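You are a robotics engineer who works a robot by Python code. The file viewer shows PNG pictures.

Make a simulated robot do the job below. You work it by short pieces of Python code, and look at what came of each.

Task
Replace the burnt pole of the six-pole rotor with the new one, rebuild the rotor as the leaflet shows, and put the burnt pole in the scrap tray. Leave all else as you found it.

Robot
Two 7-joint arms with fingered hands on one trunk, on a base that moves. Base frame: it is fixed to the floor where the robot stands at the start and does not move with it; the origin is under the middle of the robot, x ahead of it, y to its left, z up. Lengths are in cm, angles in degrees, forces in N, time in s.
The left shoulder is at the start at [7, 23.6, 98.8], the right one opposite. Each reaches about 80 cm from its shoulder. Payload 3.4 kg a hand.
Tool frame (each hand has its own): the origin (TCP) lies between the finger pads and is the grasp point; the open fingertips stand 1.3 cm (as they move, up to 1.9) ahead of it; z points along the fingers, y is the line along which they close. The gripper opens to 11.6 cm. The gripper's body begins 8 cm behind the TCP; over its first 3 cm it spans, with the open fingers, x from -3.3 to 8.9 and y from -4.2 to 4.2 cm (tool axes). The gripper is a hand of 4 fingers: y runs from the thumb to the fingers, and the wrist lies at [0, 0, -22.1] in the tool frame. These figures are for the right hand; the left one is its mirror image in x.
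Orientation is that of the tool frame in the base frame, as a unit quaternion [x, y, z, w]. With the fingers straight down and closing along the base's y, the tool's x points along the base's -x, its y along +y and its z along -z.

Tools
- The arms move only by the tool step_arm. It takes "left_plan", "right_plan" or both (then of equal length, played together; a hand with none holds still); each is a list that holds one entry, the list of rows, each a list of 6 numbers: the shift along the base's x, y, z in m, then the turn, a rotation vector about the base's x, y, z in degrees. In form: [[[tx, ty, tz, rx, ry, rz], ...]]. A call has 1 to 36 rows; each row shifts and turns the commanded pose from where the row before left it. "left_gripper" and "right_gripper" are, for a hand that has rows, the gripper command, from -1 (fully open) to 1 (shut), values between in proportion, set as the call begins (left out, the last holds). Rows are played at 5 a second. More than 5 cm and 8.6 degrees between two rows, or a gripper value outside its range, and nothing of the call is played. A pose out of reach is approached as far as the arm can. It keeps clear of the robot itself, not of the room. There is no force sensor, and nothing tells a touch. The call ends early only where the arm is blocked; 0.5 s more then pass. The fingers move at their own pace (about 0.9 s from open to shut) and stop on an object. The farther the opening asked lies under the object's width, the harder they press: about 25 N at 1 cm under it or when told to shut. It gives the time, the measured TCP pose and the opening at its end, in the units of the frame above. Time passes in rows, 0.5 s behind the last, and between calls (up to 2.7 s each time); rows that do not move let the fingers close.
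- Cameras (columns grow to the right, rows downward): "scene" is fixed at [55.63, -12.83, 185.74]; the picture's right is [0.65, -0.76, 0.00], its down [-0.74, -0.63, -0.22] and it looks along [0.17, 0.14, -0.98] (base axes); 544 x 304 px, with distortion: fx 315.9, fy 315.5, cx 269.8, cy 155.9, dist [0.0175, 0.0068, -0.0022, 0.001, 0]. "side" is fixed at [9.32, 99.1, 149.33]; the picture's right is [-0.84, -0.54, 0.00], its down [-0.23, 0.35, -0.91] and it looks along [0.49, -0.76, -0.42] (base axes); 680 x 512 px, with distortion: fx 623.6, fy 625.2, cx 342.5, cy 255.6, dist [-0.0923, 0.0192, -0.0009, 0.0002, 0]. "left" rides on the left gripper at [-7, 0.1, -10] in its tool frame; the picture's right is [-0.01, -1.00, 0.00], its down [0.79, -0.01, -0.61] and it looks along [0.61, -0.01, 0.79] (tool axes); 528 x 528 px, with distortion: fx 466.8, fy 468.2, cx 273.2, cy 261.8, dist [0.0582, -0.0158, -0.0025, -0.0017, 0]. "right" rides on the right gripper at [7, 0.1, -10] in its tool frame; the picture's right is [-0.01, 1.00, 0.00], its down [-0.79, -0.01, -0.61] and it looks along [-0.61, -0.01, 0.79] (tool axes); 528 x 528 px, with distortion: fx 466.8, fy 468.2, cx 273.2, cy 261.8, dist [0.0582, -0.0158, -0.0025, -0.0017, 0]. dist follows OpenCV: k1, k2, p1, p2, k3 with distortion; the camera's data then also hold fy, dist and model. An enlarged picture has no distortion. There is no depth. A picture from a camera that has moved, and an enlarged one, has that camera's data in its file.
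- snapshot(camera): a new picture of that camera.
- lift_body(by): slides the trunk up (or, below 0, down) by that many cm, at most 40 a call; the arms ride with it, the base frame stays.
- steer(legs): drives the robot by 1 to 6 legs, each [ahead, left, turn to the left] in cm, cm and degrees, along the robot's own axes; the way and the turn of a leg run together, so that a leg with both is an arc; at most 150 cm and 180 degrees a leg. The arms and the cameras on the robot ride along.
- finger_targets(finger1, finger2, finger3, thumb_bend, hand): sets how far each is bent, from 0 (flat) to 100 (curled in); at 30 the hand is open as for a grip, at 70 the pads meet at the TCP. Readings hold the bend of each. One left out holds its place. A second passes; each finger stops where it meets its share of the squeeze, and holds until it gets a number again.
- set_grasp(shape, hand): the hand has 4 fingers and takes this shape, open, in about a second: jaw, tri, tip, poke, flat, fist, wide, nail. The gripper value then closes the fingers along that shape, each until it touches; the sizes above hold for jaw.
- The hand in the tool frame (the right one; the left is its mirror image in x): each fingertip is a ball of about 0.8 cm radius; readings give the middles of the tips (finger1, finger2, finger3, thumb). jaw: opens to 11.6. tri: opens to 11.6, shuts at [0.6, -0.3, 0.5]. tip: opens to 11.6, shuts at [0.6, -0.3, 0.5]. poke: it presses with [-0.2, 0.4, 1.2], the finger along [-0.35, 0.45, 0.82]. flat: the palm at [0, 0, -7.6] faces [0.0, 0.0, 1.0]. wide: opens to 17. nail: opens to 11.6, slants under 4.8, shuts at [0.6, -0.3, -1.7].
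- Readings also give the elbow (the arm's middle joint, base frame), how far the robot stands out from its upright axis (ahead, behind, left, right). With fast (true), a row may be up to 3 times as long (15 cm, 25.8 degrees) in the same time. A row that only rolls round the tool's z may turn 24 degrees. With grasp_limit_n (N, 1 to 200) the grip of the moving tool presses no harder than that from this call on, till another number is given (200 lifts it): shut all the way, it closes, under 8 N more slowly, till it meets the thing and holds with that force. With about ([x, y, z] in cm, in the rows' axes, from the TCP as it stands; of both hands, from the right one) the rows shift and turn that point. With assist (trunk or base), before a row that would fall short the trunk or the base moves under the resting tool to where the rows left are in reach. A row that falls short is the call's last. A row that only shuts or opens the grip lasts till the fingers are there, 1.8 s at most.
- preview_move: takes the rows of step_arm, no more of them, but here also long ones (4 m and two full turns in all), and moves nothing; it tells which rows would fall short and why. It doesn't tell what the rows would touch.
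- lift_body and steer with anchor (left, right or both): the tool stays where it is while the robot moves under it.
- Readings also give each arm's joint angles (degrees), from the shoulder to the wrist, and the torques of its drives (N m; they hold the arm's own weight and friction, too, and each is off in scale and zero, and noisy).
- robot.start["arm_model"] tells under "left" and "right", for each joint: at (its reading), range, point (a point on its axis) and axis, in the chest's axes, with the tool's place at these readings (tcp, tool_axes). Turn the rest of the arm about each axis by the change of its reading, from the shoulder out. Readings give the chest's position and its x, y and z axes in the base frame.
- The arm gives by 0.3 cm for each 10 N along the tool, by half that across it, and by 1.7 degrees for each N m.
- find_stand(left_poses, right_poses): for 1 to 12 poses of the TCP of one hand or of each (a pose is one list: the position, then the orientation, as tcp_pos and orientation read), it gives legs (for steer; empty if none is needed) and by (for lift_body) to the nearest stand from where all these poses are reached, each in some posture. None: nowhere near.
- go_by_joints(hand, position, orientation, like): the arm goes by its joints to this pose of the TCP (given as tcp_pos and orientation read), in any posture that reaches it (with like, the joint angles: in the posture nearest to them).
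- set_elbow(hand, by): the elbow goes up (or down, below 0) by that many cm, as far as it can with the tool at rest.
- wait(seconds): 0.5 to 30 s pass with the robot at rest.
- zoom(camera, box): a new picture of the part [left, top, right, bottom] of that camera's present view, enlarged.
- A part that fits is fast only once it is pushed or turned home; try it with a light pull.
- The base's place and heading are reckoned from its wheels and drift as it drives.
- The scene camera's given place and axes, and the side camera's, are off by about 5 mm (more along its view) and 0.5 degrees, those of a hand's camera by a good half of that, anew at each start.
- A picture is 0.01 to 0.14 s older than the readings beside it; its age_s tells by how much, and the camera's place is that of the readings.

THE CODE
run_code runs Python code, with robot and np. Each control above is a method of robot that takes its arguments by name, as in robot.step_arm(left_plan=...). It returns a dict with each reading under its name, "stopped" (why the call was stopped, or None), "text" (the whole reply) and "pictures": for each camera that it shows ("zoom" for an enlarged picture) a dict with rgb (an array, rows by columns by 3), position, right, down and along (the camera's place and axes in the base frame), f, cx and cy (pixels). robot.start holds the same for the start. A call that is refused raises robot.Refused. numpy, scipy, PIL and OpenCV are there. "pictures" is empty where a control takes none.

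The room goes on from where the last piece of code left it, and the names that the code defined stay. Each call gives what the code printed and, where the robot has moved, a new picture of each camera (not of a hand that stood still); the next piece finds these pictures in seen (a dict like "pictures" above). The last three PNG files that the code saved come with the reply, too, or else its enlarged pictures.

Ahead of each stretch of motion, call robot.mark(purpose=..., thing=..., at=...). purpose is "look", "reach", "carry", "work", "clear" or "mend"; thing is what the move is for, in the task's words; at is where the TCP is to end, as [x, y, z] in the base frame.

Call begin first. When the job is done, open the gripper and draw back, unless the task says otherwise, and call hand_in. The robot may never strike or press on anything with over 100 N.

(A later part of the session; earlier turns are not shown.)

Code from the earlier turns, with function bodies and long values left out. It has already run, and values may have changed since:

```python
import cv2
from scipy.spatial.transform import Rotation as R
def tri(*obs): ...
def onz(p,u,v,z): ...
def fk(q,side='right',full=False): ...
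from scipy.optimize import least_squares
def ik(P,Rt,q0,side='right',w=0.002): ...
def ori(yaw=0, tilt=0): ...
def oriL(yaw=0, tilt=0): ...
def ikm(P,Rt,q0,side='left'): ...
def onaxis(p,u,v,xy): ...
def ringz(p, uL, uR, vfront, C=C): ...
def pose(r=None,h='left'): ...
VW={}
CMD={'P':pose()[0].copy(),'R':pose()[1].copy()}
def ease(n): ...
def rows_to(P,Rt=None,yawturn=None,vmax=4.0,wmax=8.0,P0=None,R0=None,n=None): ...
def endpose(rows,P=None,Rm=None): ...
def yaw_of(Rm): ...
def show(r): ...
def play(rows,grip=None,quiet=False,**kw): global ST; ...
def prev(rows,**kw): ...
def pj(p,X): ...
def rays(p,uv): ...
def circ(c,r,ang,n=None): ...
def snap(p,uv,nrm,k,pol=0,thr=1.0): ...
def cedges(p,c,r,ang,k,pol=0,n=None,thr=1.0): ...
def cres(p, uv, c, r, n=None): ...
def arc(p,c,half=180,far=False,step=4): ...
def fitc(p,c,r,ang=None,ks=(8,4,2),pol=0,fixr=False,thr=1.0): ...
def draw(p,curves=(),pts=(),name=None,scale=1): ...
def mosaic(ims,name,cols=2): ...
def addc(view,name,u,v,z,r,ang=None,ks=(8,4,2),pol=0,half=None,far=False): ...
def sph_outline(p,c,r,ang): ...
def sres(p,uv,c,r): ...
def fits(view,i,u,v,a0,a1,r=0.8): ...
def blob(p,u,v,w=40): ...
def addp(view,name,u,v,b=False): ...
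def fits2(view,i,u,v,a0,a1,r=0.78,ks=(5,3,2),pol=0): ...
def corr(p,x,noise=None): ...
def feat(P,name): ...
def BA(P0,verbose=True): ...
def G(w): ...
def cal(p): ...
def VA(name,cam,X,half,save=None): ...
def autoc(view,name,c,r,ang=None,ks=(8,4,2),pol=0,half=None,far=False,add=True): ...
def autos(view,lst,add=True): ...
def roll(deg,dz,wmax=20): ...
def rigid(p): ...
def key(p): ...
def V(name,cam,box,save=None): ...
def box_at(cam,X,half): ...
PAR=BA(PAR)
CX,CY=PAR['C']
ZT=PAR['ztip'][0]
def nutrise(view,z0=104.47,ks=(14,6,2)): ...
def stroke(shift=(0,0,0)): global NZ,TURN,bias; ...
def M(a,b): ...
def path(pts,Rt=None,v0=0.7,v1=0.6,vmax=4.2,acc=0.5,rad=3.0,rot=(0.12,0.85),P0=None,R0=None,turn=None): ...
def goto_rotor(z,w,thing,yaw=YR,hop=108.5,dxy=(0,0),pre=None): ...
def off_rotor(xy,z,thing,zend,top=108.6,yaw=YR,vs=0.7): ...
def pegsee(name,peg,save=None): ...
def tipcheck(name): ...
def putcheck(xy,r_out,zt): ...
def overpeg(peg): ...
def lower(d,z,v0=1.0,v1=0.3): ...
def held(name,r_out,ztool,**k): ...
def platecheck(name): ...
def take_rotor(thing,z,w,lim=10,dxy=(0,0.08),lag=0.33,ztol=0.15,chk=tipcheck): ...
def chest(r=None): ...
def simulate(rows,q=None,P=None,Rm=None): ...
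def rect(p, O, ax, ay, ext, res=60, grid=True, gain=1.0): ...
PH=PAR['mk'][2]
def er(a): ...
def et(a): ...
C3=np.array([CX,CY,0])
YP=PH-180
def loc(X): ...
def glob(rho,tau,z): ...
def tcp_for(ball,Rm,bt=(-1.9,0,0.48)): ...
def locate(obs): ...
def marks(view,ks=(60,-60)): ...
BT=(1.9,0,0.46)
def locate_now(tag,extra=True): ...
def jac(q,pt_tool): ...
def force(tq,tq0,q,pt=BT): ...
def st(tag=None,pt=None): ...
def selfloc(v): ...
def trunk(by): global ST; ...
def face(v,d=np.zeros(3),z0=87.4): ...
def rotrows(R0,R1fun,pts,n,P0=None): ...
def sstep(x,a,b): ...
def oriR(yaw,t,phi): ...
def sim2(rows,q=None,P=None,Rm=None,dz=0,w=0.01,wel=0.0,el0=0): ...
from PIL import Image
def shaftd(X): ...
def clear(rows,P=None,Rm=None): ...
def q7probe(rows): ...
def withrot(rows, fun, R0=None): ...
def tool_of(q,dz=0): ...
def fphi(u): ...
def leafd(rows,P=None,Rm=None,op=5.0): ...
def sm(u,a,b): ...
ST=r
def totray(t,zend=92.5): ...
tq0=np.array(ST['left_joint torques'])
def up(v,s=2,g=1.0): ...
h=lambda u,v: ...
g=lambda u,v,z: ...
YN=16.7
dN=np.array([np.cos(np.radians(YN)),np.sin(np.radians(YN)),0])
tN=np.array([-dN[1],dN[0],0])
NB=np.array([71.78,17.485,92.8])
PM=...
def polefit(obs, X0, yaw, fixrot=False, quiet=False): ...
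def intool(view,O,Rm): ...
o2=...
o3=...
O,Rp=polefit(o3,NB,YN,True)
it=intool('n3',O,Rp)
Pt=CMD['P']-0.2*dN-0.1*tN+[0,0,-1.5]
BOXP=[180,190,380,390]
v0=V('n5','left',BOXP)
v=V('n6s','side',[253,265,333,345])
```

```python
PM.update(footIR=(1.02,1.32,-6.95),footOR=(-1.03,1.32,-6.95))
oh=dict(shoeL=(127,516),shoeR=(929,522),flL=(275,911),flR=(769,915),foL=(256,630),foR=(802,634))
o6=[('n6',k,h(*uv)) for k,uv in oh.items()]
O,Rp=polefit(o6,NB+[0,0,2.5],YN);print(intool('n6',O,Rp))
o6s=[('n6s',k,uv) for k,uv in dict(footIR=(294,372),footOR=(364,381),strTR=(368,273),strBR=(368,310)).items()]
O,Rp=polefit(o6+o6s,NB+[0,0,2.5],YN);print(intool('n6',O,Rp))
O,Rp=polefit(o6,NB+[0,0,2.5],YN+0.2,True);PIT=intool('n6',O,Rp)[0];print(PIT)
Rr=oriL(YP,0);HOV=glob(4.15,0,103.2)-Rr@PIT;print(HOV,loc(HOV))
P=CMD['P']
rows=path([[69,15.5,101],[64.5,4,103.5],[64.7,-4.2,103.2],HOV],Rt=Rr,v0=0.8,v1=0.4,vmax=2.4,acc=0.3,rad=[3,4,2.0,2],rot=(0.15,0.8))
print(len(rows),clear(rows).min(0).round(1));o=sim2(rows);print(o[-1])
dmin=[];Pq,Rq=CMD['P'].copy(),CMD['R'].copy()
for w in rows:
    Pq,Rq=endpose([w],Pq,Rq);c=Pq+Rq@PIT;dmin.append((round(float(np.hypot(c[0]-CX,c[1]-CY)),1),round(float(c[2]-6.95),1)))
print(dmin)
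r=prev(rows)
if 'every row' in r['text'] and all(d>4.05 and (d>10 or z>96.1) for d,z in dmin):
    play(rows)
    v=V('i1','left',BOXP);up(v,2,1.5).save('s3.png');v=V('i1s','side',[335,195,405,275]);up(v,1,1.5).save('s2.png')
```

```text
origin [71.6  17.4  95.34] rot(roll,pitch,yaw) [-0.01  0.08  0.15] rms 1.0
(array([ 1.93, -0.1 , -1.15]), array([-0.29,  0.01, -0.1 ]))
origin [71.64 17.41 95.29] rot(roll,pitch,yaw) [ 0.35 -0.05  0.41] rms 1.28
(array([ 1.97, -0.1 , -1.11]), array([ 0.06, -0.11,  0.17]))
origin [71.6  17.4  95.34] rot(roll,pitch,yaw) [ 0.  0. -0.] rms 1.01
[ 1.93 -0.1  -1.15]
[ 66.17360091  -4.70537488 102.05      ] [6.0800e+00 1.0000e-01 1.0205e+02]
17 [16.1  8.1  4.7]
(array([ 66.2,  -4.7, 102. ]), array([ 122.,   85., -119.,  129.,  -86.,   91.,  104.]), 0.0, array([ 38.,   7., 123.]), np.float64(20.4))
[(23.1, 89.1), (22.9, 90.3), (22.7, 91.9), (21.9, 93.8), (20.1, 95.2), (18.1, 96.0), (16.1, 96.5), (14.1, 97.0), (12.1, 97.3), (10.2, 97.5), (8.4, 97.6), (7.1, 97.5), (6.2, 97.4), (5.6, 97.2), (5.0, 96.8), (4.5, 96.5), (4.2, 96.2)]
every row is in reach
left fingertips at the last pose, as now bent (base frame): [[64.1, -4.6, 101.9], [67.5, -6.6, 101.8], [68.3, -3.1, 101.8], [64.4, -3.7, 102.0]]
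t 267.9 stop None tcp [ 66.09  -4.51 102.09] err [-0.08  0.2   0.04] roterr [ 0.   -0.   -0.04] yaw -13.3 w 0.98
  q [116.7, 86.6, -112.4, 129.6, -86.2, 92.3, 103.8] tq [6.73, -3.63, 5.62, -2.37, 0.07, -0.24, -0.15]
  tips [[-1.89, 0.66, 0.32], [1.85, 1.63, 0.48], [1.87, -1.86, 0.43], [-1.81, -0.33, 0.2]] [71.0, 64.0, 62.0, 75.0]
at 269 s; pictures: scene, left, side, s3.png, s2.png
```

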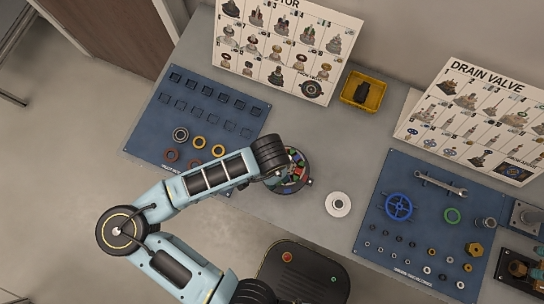

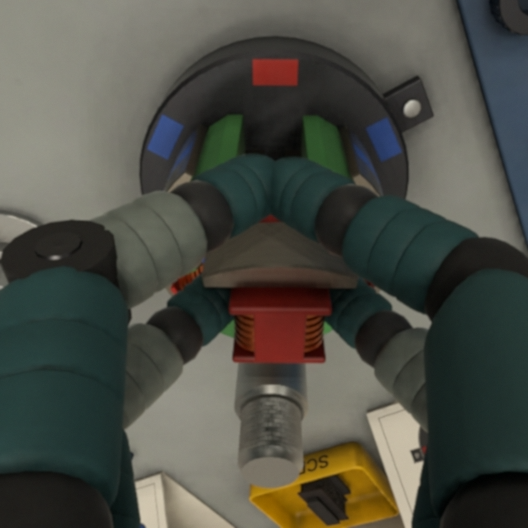

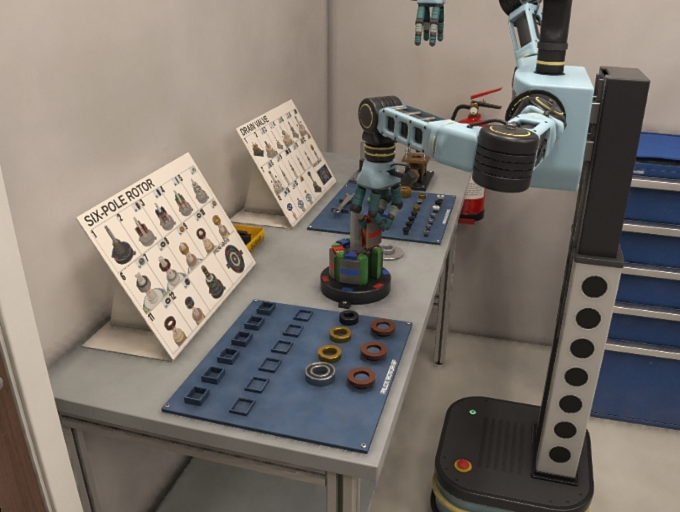

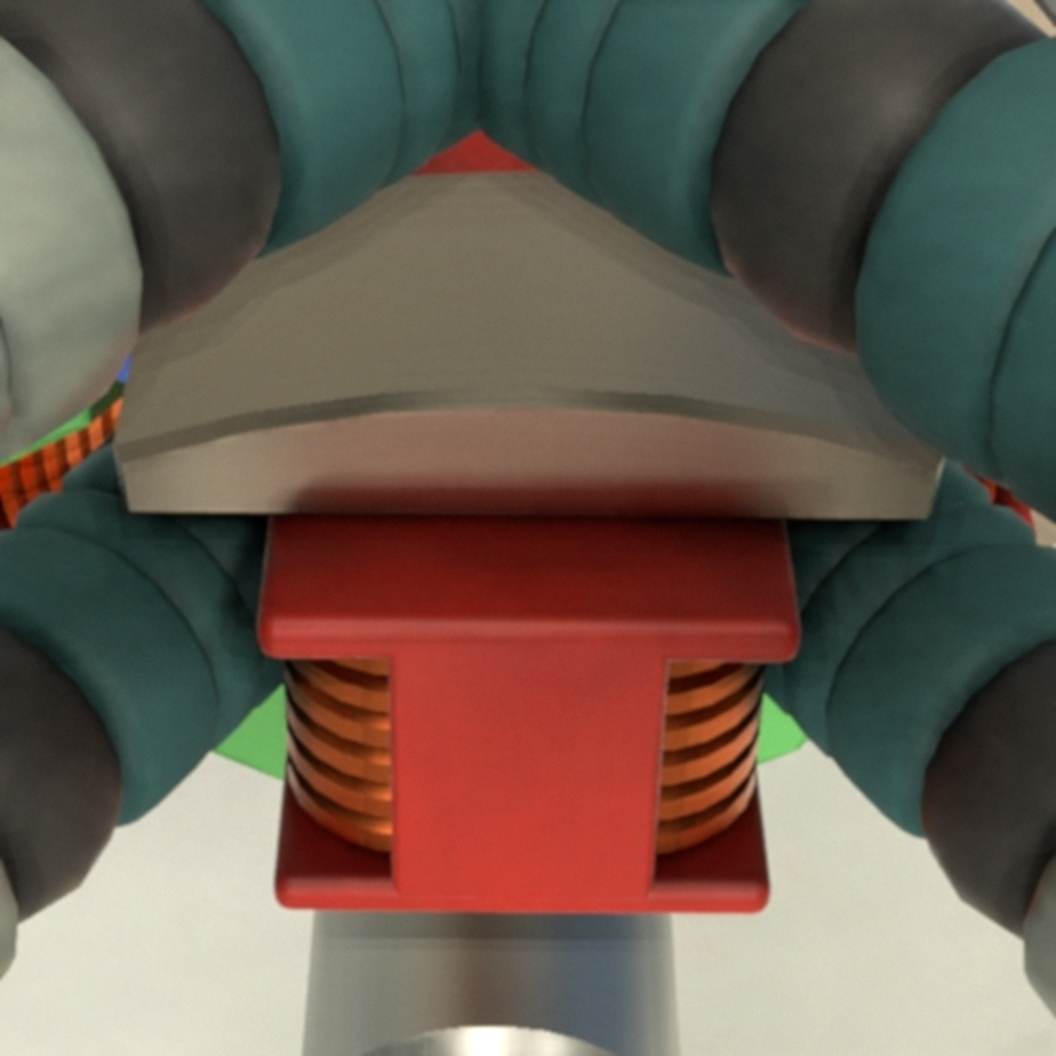

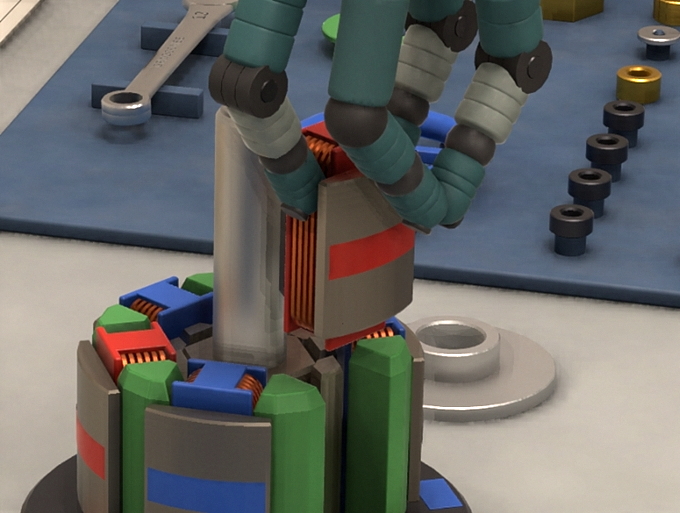

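```python
v=V('i1m','left',[130,0,430,300]);up(v,2,1.4).save('s1.png')
v=V('i1t','left',[210,380,330,500]);up(v,2,1.0).save('s2.png')
d=locate(marks('i1m'))
print(loc(VW['i1m']['tool'][0]),loc(VW['i1m']['tool'][0]+d))
```

```text
offset [ 0.021 -0.023  0.162] res [-0.   0.2  0.  -0.2]
[  6.12  -0.13 102.07] [  6.09  -0.11 102.23]
at 271 s; pictures: s1.png, s2.png
```

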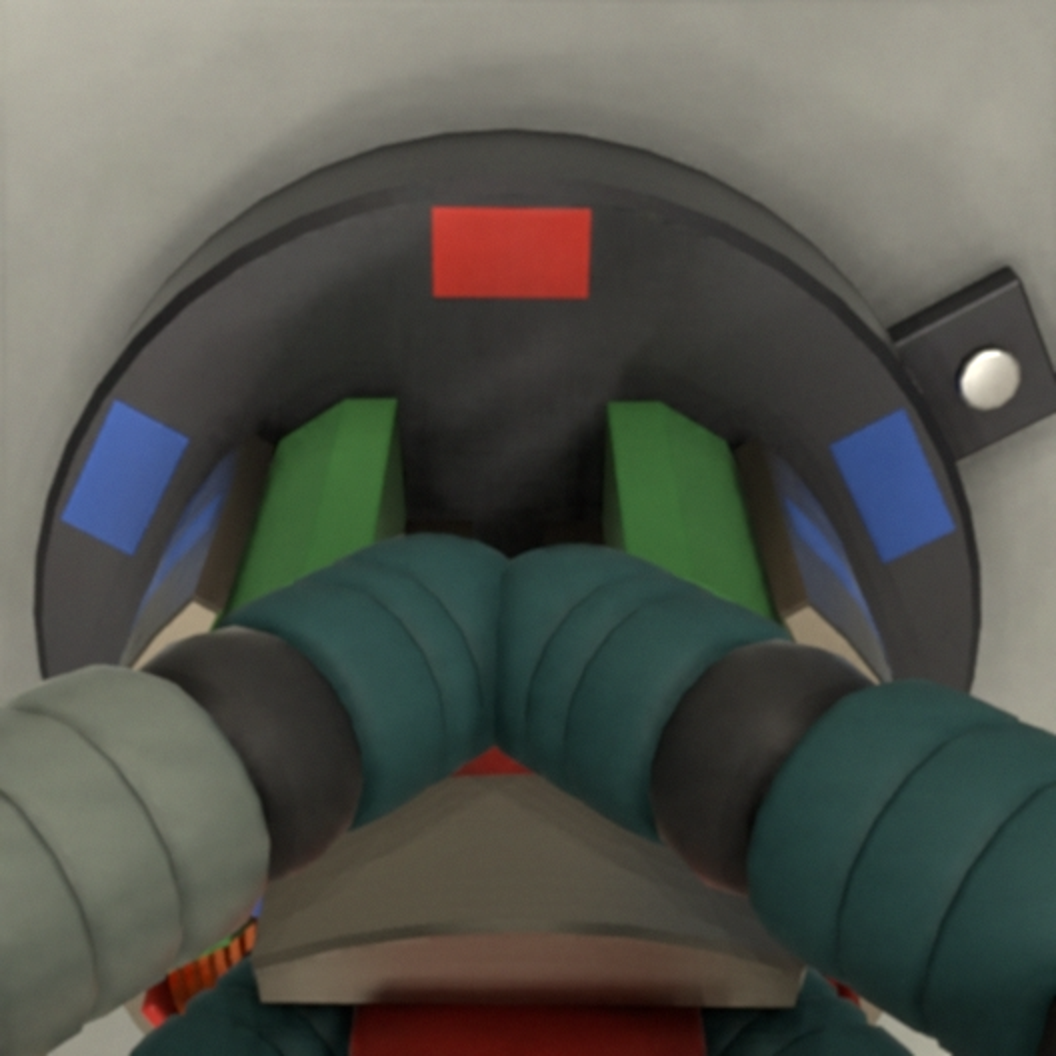

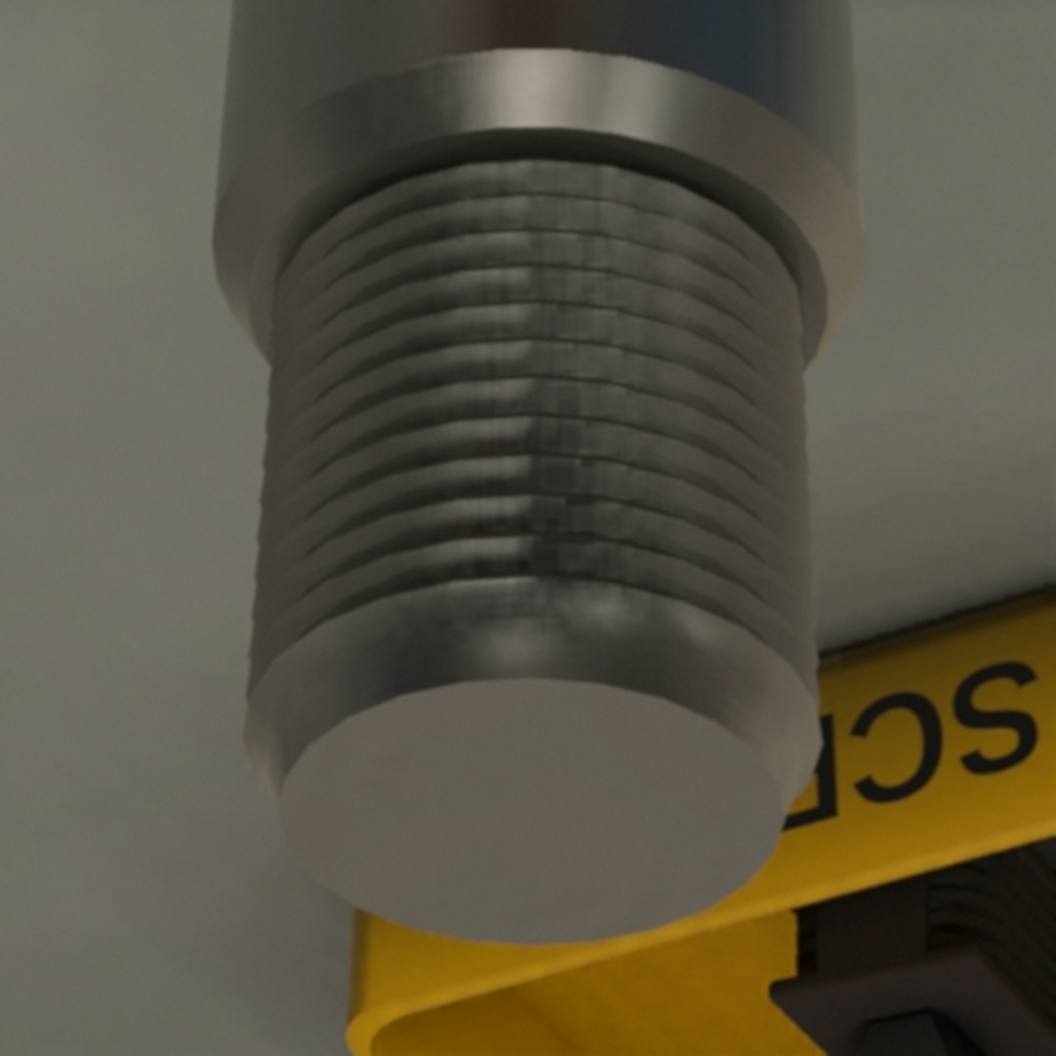

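```python
def moved(v,x):
    p=dict(cal(VW[v]));P=VW[v]['tool'][0];Rm=R.from_rotvec(x[3:],degrees=True).as_matrix()
    p['position']=P+x[:3]+Rm@(p['position']-P)
    for k in('right','down','along'): p[k]=Rm@p[k]
    return p
def handfix(vm,vt,ks=(60,0,-60),wr=3.0):
    ob=marks(vm,ks) if vm else [];c0=np.array([CX,CY,ZT]);uv=None
    if vt:
        p=cal(VW[vt]);f=fitc(p,c0,0.865,ks=(40,20,8,3),fixr=True);uv=f['uv'];print('tip fit',f['c'].round(2),f['n'],round(f['rms'],2))
    def fun(x):
        o=[pj(moved(v,x),X)[0]-u for v,X,u in ob]
        if uv is not None: o.append(cres(moved(vt,x),uv,c0,0.865)*2/np.sqrt(len(uv)))
        return np.r_[np.concatenate(o),wr*x[3:],2*x[:3]]
    s=least_squares(fun,np.zeros(6));print('fix',s.x.round(2),'res',s.fun[:2*len(ob)].round(1));return s.x
def poleat(view,x,O,Rp):
    P=VW[view]['tool'][0];Rm=R.from_rotvec(x[3:],degrees=True).as_matrix();O2=P+x[:3]+Rm@(O-P);R2=Rm@Rp
    print('top',loc(O2),'dovetail end',loc(O2+R2@[0,0,-6.1]),'foot',loc(O2+R2@[0,0,-6.95]),'rot',R.from_matrix(R.from_euler('z',-YP,degrees=True).as_matrix()@R2).as_rotvec(degrees=True).round(2));return O2,R2
x=handfix('i1m','i1t')
oh=dict(shoeL=(130,512),shoeR=(928,519),flL=(275,907),flR=(769,912),foL=(257,627),foR=(801,631))
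o=[('i1',k,h(*uv)) for k,uv in oh.items()]
O,Rp=polefit(o,glob(4.15,0,103.2),YP);print(intool('i1',O,Rp));poleat('i1',x,O,Rp)
O,Rp=polefit(o,glob(4.15,0,103.2),YP,True);print(intool('i1',O,Rp));O2,R2=poleat('i1',x,O,Rp)
p=moved('i1m',x);print('wedge feet',[loc(onz(p,*h(*uv),88.1)) for uv in[(397,399),(346,398),(608,402),(657,402)]],'red mark',[loc(onz(p,*h(*uv),PAR['mk'][0])) for uv in[(432,207),(591,209),(589,299),(432,297)]],PAR['mk'])
s=cal(VW['i1s'])
def wire(O,Rm):
    L=[]
    def seg(a,b): L.append(O+np.linspace(a,b,25)@Rm.T)
    for u in(1.02,-1.03): seg((u,1.32,0),(u,1.32,-6.95));seg((u,1.32,-6.95),(u,-1.32,-6.95))
    seg((-1.09,2.09,-.82),(-1.09,2.09,-6.15));seg((-1.51,1.96,-2.91),(-1.51,1.96,-4.09));seg((-1.51,-1.96,-2.91),(-1.51,-1.96,-4.09));seg((1.89,.78,-1.2),(1.89,.78,-5.8))
    return L
def rotorwire():
    L=[]
    for k in(-60,-120):
        Rk=R.from_euler('z',YP+k,degrees=True).as_matrix();Ok=C3+er(PH+k)*4.01+[0,0,95.1]
        for a,b in[((1.02,1.32,0),(1.02,-1.32,0)),((-1.03,1.32,0),(-1.03,-1.32,0)),((-1.51,1.96,-2.91),(-1.51,1.96,-4.09)),((-1.51,-1.96,-2.91),(-1.51,-1.96,-4.09))]: L.append(Ok+np.linspace(a,b,25)@Rk.T)
    return L
v=V('i1z','side',[340,225,390,285]);s=cal(v);draw(s,wire(O2,R2)+rotorwire(),name='s1.png',scale=1.5)
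```

```text
Traceback (most recent call last):
  File "code130", line 9, in handfix
    p=cal(VW[vt]);f=fitc(p,c0,0.865,ks=(40,20,8,3),fixr=True);uv=f['uv'];print('tip fit',f['c'].round(2),f['n'],round(f['rms'],2))
                    ~~~~^^^^^^^^^^^^^^^^^^^^^^^^^^^^^^^^^^^^^
  File "code19", line 49, in fitc
    uv=cedges(p,c,r,ang,k,pol,thr=thr)
  File "code19", line 35, in cedges
    return snap(p,uv,nr,k,pol,thr)
  File "code19", line 20, in snap
    im=sm(p);t=np.arange(-k-1,k+1.01,0.25);out=[];H,W=im.shape[:2]
TypeError: sm() missing 2 required positional arguments: 'a' and 'b'
at 271 s; pictures: none, as the robot has not moved
```

```python
import linecache,types,builtins,re
ramp=sm
src=''.join(linecache.getlines('code19'));m=re.search(r'def sm\(p.*?(?=\ndef )',src,re.S);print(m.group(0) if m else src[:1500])
if m: exec(m.group(0))
def gl(co):
    import dis
    o={i.argval for i in dis.get_instructions(co) if i.opname=='LOAD_GLOBAL'}
    for c in co.co_consts:
        if isinstance(c,types.CodeType): o|=gl(c)
    return o
use={}
for n,f in list(globals().items()):
    if isinstance(f,types.FunctionType) and f.__code__.co_filename.startswith('code') and int(f.__code__.co_filename[4:])<100:
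        for g_ in gl(f.__code__):
            if not hasattr(builtins,g_): use.setdefault(g_,[]).append(n)
mine={'h','g','up','clear','F','X','P','base','t','T','TR','BR','BL','PB','PT','PM','rv','ft','fy','k','s','sc','si','a','b','o','d','e','v','x','q','cp','cR','LP','HV','TG','NB','O','R0','R1','Rm','Rr','moved','wire','shaftd','c','p','it','oh','zs','yaw','SL','SR','A1','A2','tq0','im'}
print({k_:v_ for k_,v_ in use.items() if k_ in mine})
```

```text
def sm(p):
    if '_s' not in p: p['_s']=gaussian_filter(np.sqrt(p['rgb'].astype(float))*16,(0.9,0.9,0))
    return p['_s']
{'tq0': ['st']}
at 271 s; pictures: none, as the robot has not moved
```

```python
x=handfix('i1m','i1t')
oh=dict(shoeL=(130,512),shoeR=(928,519),flL=(275,907),flR=(769,912),foL=(257,627),foR=(801,631))
o=[('i1',k,h(*uv)) for k,uv in oh.items()]
O,Rp=polefit(o,glob(4.15,0,103.2),YP);print(intool('i1',O,Rp));poleat('i1',x,O,Rp)
O,Rp=polefit(o,glob(4.15,0,103.2),YP,True);print(intool('i1',O,Rp));O2,R2=poleat('i1',x,O,Rp)
p=moved('i1m',x);print('wedge feet',[loc(onz(p,*h(*uv),88.1)) for uv in[(397,399),(346,398),(608,402),(657,402)]],'red mark',[loc(onz(p,*h(*uv),PAR['mk'][0])) for uv in[(432,207),(591,209),(589,299),(432,297)]],PAR['mk'])
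def wire(O,Rm):
    L=[]
    def seg(a,b): L.append(O+np.linspace(a,b,25)@Rm.T)
    for u in(1.02,-1.03): seg((u,1.32,0),(u,1.32,-6.95));seg((u,1.32,-6.95),(u,-1.32,-6.95))
    seg((-1.09,2.09,-.82),(-1.09,2.09,-6.15));seg((-1.51,1.96,-2.91),(-1.51,1.96,-4.09));seg((-1.51,-1.96,-2.91),(-1.51,-1.96,-4.09));seg((1.89,.78,-1.2),(1.89,.78,-5.8))
    return L
def rotorwire():
    L=[]
    for k in(-60,-120):
        Rk=R.from_euler('z',YP+k,degrees=True).as_matrix();Ok=C3+er(PH+k)*4.01+[0,0,95.1]
        for a,b in[((1.02,1.32,0),(1.02,-1.32,0)),((-1.03,1.32,0),(-1.03,-1.32,0)),((-1.51,1.96,-2.91),(-1.51,1.96,-4.09)),((-1.51,-1.96,-2.91),(-1.51,-1.96,-4.09))]: L.append(Ok+np.linspace(a,b,25)@Rk.T)
    return L
v=V('i1z','side',[335,225,395,285]);s=cal(v);s['rgb']=np.clip(s['rgb']*1.4,0,255).astype(np.uint8);draw(s,wire(O2,R2)+rotorwire(),name='s1.png',scale=1.5)
```

```text
tip fit [ 72.    -5.96 104.75] 59 0.63
fix [ 0.02 -0.03  0.05 -0.02 -0.1   0.03] res [-0.8  0.6  0.1 -0.5  0.8  0.5]
origin [ 68.1   -4.83 103.18] rot(roll,pitch,yaw) [-0.17 -0.07 -0.07] rms 0.92
(array([ 1.94, -0.1 , -1.12]), array([-0.16, -0.06, -0.09]))
top [  4.15  -0.2  103.23] dovetail end [ 4.13 -0.18 97.13] foot [ 4.13 -0.18 96.28] rot [-0.16 -0.17 -0.04]
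origin [ 68.1   -4.83 103.18] rot(roll,pitch,yaw) [-0. -0.  0.] rms 0.93
(array([ 1.94, -0.1 , -1.12]), array([ 0.01,  0.  , -0.02]))
top [  4.15  -0.2  103.23] dovetail end [ 4.14 -0.2  97.13] foot [ 4.13 -0.2  96.28] rot [ 0.   -0.1   0.03]
wedge feet [array([ 4.71,  1.65, 88.1 ]), array([ 4.72,  2.4 , 88.1 ]), array([ 4.71, -1.46, 88.1 ]), array([ 4.71, -2.18, 88.1 ])] red mark [array([ 7.38,  1.09, 88.01]), array([ 7.38, -1.11, 88.01]), array([ 6.16, -1.13, 88.01]), array([ 6.16,  1.11, 88.01])] [ 88.00638425   6.81032952 166.71693612]
at 273 s; pictures: s1.png
```

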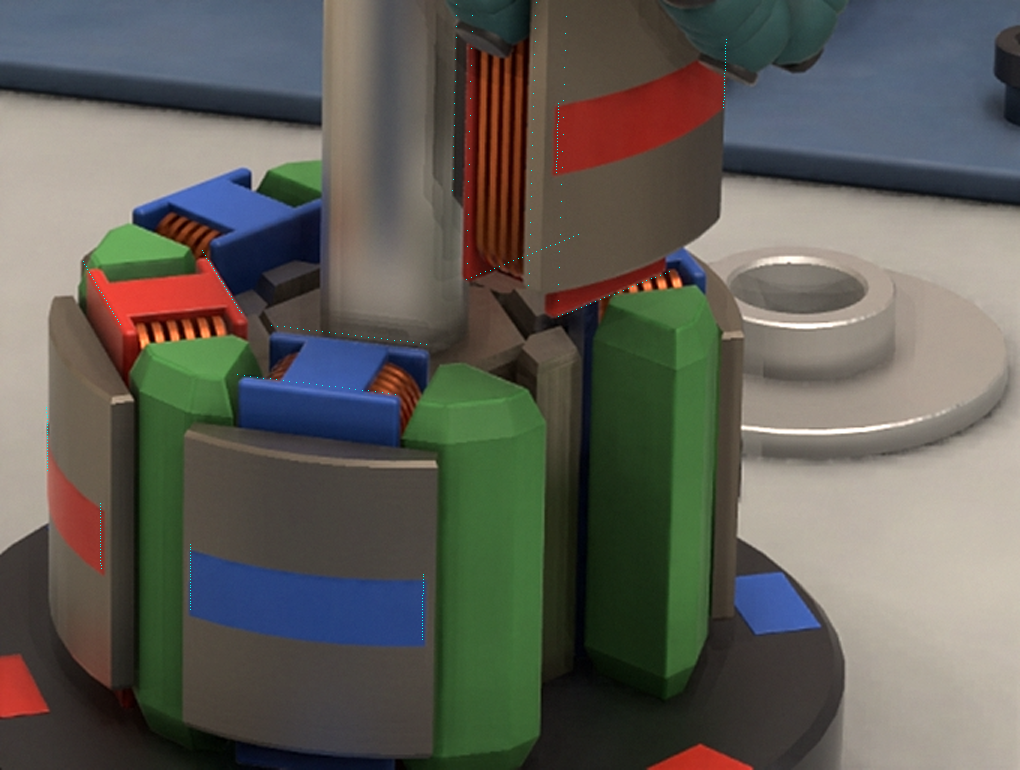

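```python
PIT=np.array([1.94,-0.10,-1.12])
def track(v0,v1,pts,w=22):
    a=cv2.cvtColor(VW[v0]['rgb'],cv2.COLOR_RGB2GRAY);b=cv2.cvtColor(VW[v1]['rgb'],cv2.COLOR_RGB2GRAY)
    q,st_,er_=cv2.calcOpticalFlowPyrLK(a,b,np.float32(pts).reshape(-1,1,2),None,winSize=(w,w),maxLevel=2);return q.reshape(-1,2)
def polecheck(tag,tip=True):
    V(tag+'m','left',[130,0,430,300]);V(tag,'left',BOXP)
    vt=None
    if tip:
        P_,R_=VW[tag]['tool'];uv=pj(cal(VW[tag+'m']),[CX,CY,ZT])[0]*300/528+[130,0]
        if uv[1]<505: vt=tag+'t';V(vt,'left',[210,min(408,uv[1]-60),330,min(528,uv[1]+60)])
    x=handfix(tag+'m',vt)
    keys=['foL','foR'];pts=[(200,330),(330,330),(196,445),(328,447),(150,262),(380,262),(240,86)]
    print('pole shift px',(track('i1',tag,pts)-pts).round(1).tolist())
    P_,R_=VW[tag]['tool'];O2,R2=poleat(tag,x,P_+R_@PIT,R_@np.diag([1.,-1,-1]))
    print('force',force(ST['left_joint torques'],tq0,ST['left_joint angles'],BT)[0])
    v=V(tag+'z','side',[335,225,395,285]);s=cal(v);s['rgb']=np.clip(s['rgb']*1.4,0,255).astype(np.uint8);draw(s,wire(O2,R2),name='s1.png',scale=1.5)
    return O2
robot.mark(purpose='work',thing='new pole',at=[float(x) for x in glob(6.0,0.1,96.7)])
play(path([CMD['P']+0.2*et(PH)-0.03*er(PH)+[0,0,-1.15]],v0=0.4,v1=0.3,vmax=0.45))
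tq0=np.array(ST['left_joint torques'])
O2=polecheck('i2')
```

```text
t 274.5 stop None tcp [ 66.21  -4.61 101.07] err [0.05 0.3  0.17] roterr [ 0.   -0.   -0.04] yaw -13.3 w 0.98
  q [115.2, 86.6, -113.2, 129.8, -87.8, 90.5, 103.8] tq [6.49, -3.97, 5.39, -2.2, -0.01, -0.24, -0.11]
  tips [[-1.89, 0.66, 0.32], [1.85, 1.63, 0.48], [1.87, -1.86, 0.43], [-1.81, -0.33, 0.2]] [71.0, 64.0, 62.0, 75.0]
fix [-0.02  0.02  0.04 -0.   -0.03  0.09] res [ 0.2  0.2 -0.2 -0.4 -0.   0.2]
pole shift px [[0.3, -0.1], [-0.3, -0.0], [0.3, 0.7], [0.4, 0.9], [-1.0, 0.0], [-0.2, 0.2], [0.4, 0.5]]
top [  4.11  -0.11 102.2 ] dovetail end [ 4.11 -0.11 96.1 ] foot [ 4.11 -0.11 95.25] rot [ 0.01 -0.04  0.07]
force [0. 0. 0.]
at 275 s; pictures: scene, left, side, s1.png
```

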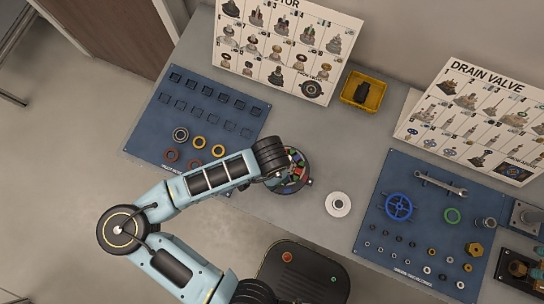

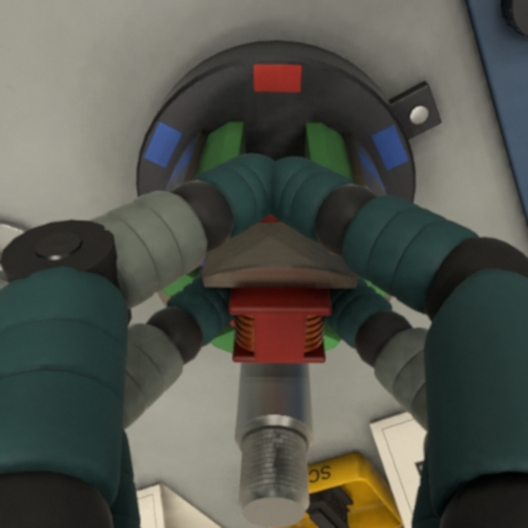

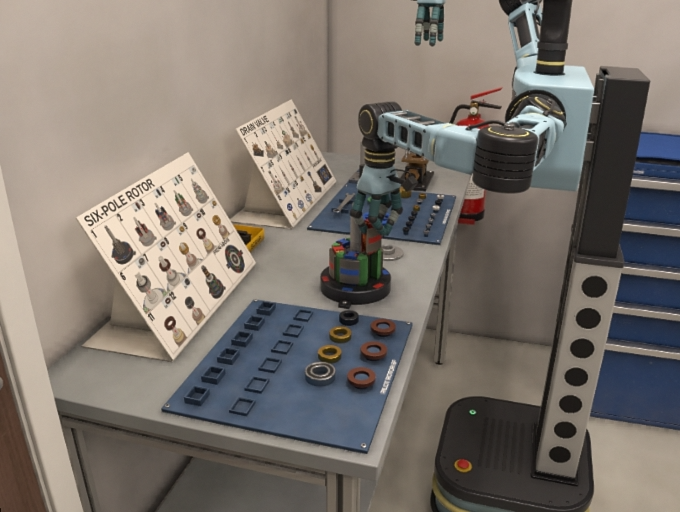

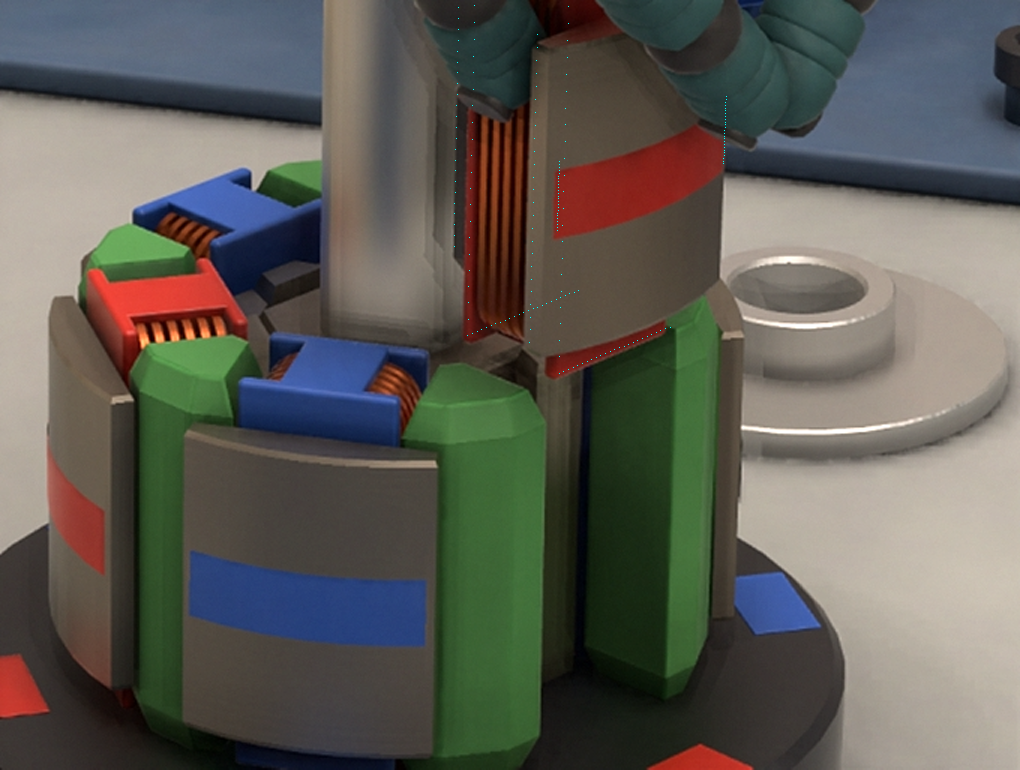

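```python
play(path([CMD['P']+0.15*et(PH)+[0,0,-0.35],CMD['P']+0.15*et(PH)+[0,0,-1.7]],v0=0.3,v1=0.3,vmax=0.45,rad=0.1))
O2=polecheck('i3',tip=False)
```

```text
t 278.2 stop None tcp [66.06 -4.86 99.41] err [-0.06  0.19  0.21] roterr [ 0.   -0.   -0.04] yaw -13.3 w 0.98
  q [113.1, 86.8, -114.4, 130.4, -90.0, 88.1, 104.3] tq [6.47, -2.87, 5.12, -1.86, 0.01, -0.27, -0.14]
  tips [[-1.89, 0.66, 0.32], [1.85, 1.63, 0.48], [1.87, -1.86, 0.43], [-1.81, -0.33, 0.2]] [71.0, 64.0, 62.0, 75.0]
fix [-0.    0.    0.08 -0.03 -0.02  0.05] res [ 0.1  0.2 -0.  -0.2 -0.1  0.1]
pole shift px [[-0.4, -0.1], [0.1, -0.1], [0.1, 0.2], [12.1, 0.9], [-0.1, -0.1], [-1.2, 0.2], [1.9, -0.8]]
top [  4.2    0.14 100.54] dovetail end [ 4.2   0.15 94.44] foot [ 4.2   0.15 93.59] rot [-0.04 -0.04  0.07]
force [ 2.3 -0.1  1. ]
at 279 s; pictures: scene, left, side, s1.png
```

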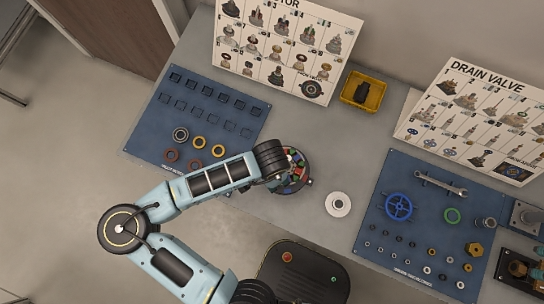

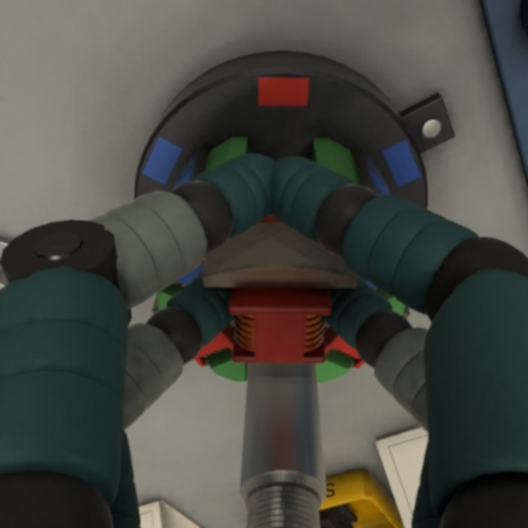

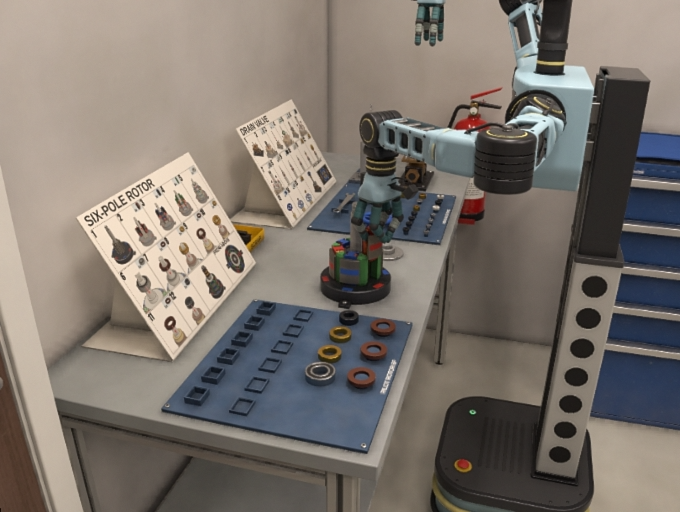

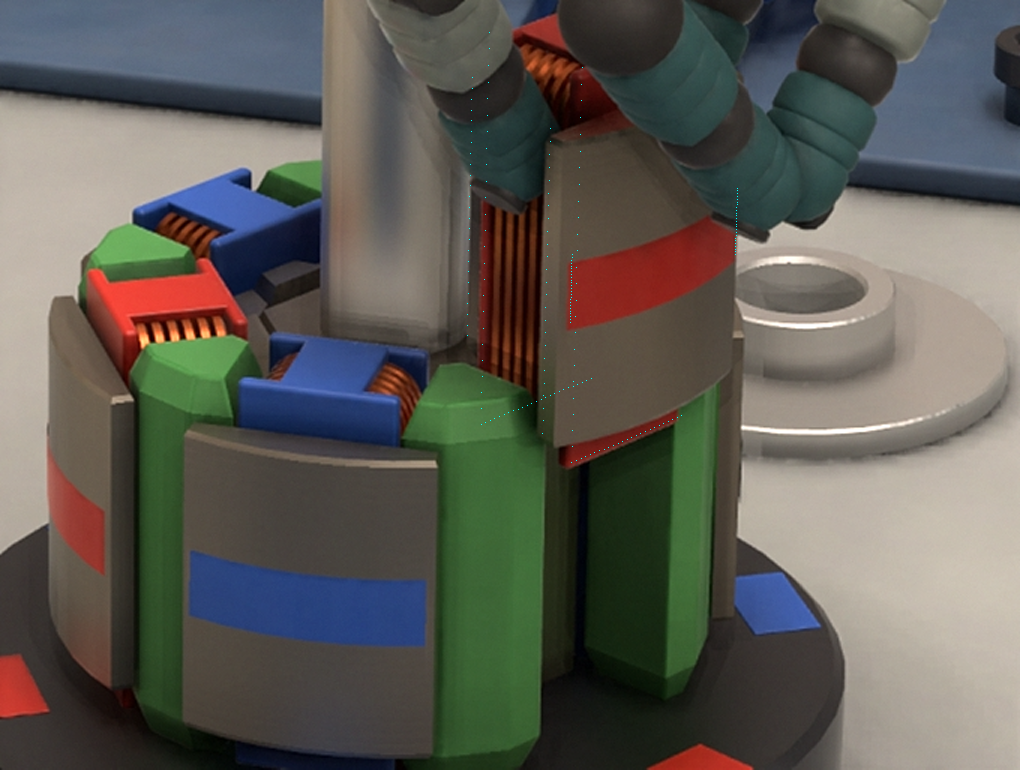

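```python
dl=-0.16*er(PH)-0.12*et(PH)
play(path([CMD['P']+dl+[0,0,-0.15],CMD['P']+dl+[0,0,-1.15]],v0=0.25,v1=0.25,vmax=0.3,rad=0.05))
O2=polecheck('i4',tip=False)
```

```text
t 281.9 stop None tcp [66.15 -4.79 98.24] err [-0.16  0.18  0.19] roterr [-0.01 -0.11 -0.04] yaw -13.3 w 0.98
  q [111.5, 86.4, -115.2, 130.0, -91.5, 86.2, 104.3] tq [6.31, -2.61, 4.9, -1.78, 0.09, -0.24, -0.14]
  tips [[-1.89, 0.66, 0.32], [1.85, 1.63, 0.48], [1.87, -1.86, 0.43], [-1.81, -0.33, 0.2]] [71.0, 64.0, 62.0, 75.0]
fix [-0.03  0.06  0.1  -0.04 -0.02  0.07] res [ 0.1  0.3  0.  -0.3 -0.1  0.1]
pole shift px [[-1.4, -1.3], [-0.2, -1.1], [-172.0, 1.2], [32.5, 40.1], [0.6, -1.2], [-4.5, -0.8], [3.4, -1.8]]
top [4.090e+00 3.000e-02 9.939e+01] dovetail end [4.080e+00 3.000e-02 9.329e+01] foot [4.080e+00 3.000e-02 9.244e+01] rot [ 0.   -0.14  0.11]
force [ 3.1 -0.1  1. ]
at 282 s; pictures: scene, left, side, s1.png
```

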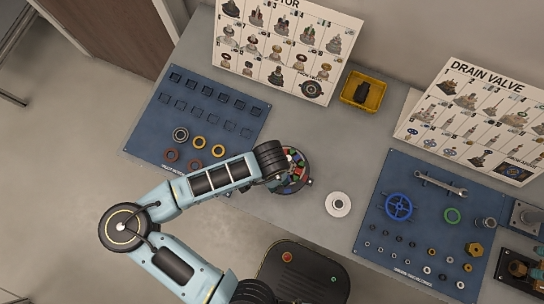

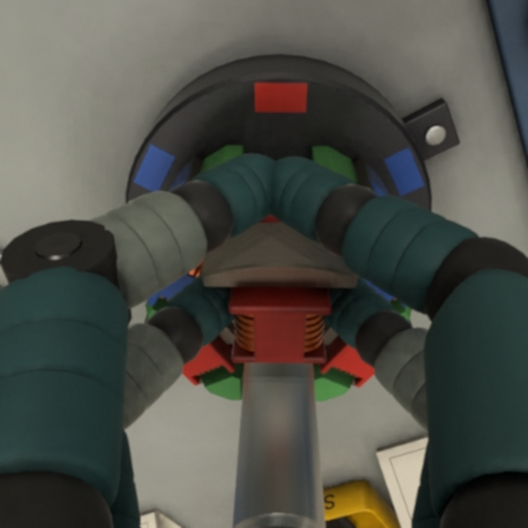

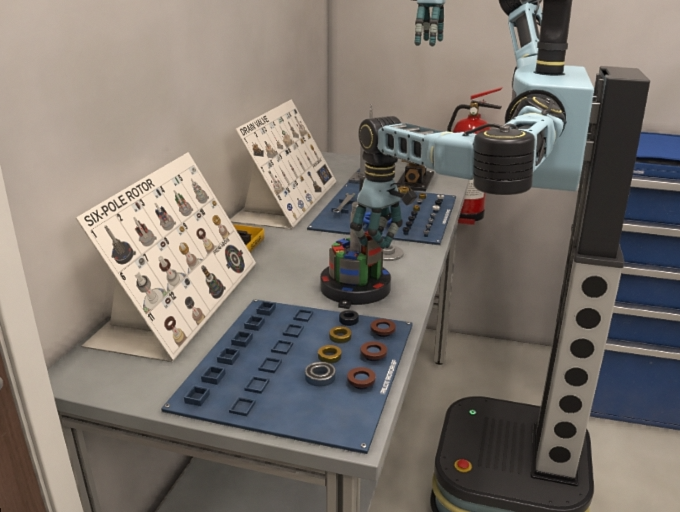

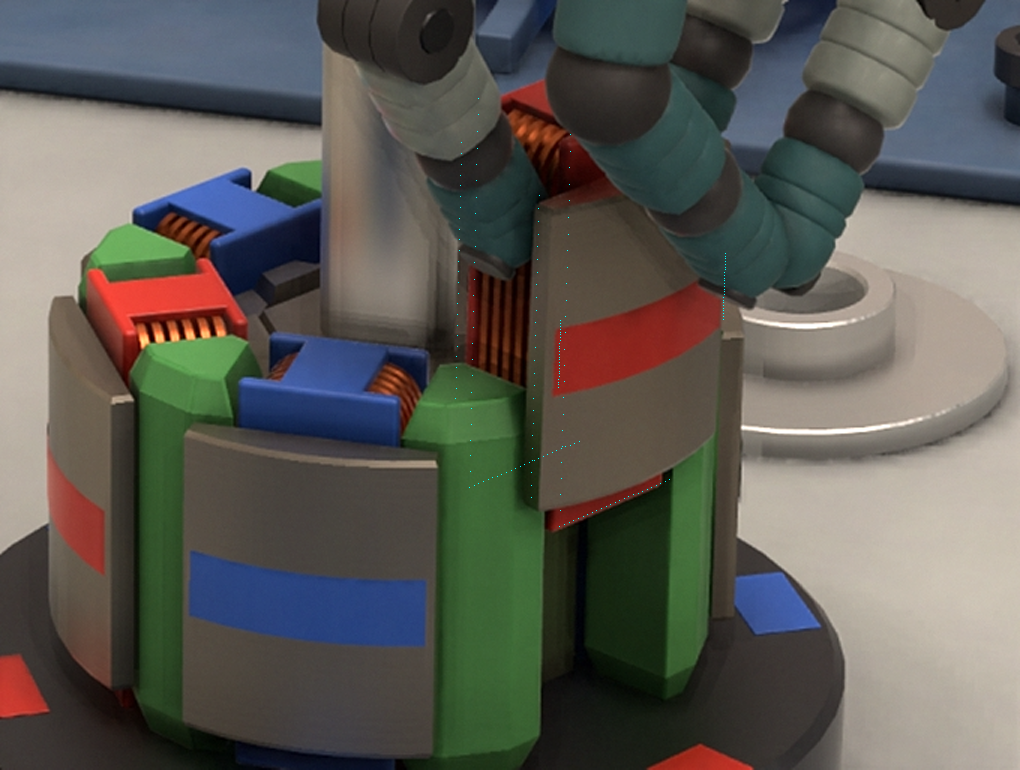

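```python
play(path([CMD['P']+[0,0,-1.6]],v0=0.4,v1=0.3,vmax=0.5))
f_=force(ST['left_joint torques'],tq0,ST['left_joint angles'],BT)[0];print(f_)
if abs(ST['left_tcp_pos'][2]-96.65)<0.3:
    play([[0]*6]*5,grip=1,grasp_limit_n=2)
v=V('i5','left',[130,100,430,400]);up(v,2,1.4).save('s2.png');v=V('i5z','side',[335,225,395,285]);up(v,1,1.4).resize((1020,770),Image.BICUBIC).save('s1.png')
```

```text
t 285.5 stop None tcp [66.08 -4.8  96.53] err [-0.23  0.17  0.08] roterr [ 0.   -0.   -0.04] yaw -13.3 w 0.98
  q [109.4, 86.2, -116.3, 129.8, -93.6, 83.8, 104.5] tq [5.95, -2.47, 4.98, -1.29, 0.25, -0.26, -0.14]
  tips [[-1.89, 0.66, 0.32], [1.85, 1.63, 0.48], [1.87, -1.86, 0.43], [-1.81, -0.33, 0.2]] [71.0, 64.0, 62.0, 75.0]
[3.9 1.  1.7]
t 287.2 stop None tcp [66.1  -4.75 96.8 ] err [-0.21  0.22  0.35] roterr [-0.11  0.01 -0.04] yaw -13.3 w 0.18
  q [109.5, 86.3, -116.2, 129.8, -93.5, 83.8, 104.4] tq [5.5, -2.02, 4.32, -1.87, 0.02, -0.1, -0.15]
  tips [[-1.96, 0.82, 0.41], [1.86, 1.33, 0.35], [1.93, -1.57, 0.41], [-1.8, -0.62, 0.53]] [70.0, 66.0, 65.0, 70.0]
at 287 s; pictures: scene, left, side, s2.png, s1.png
```

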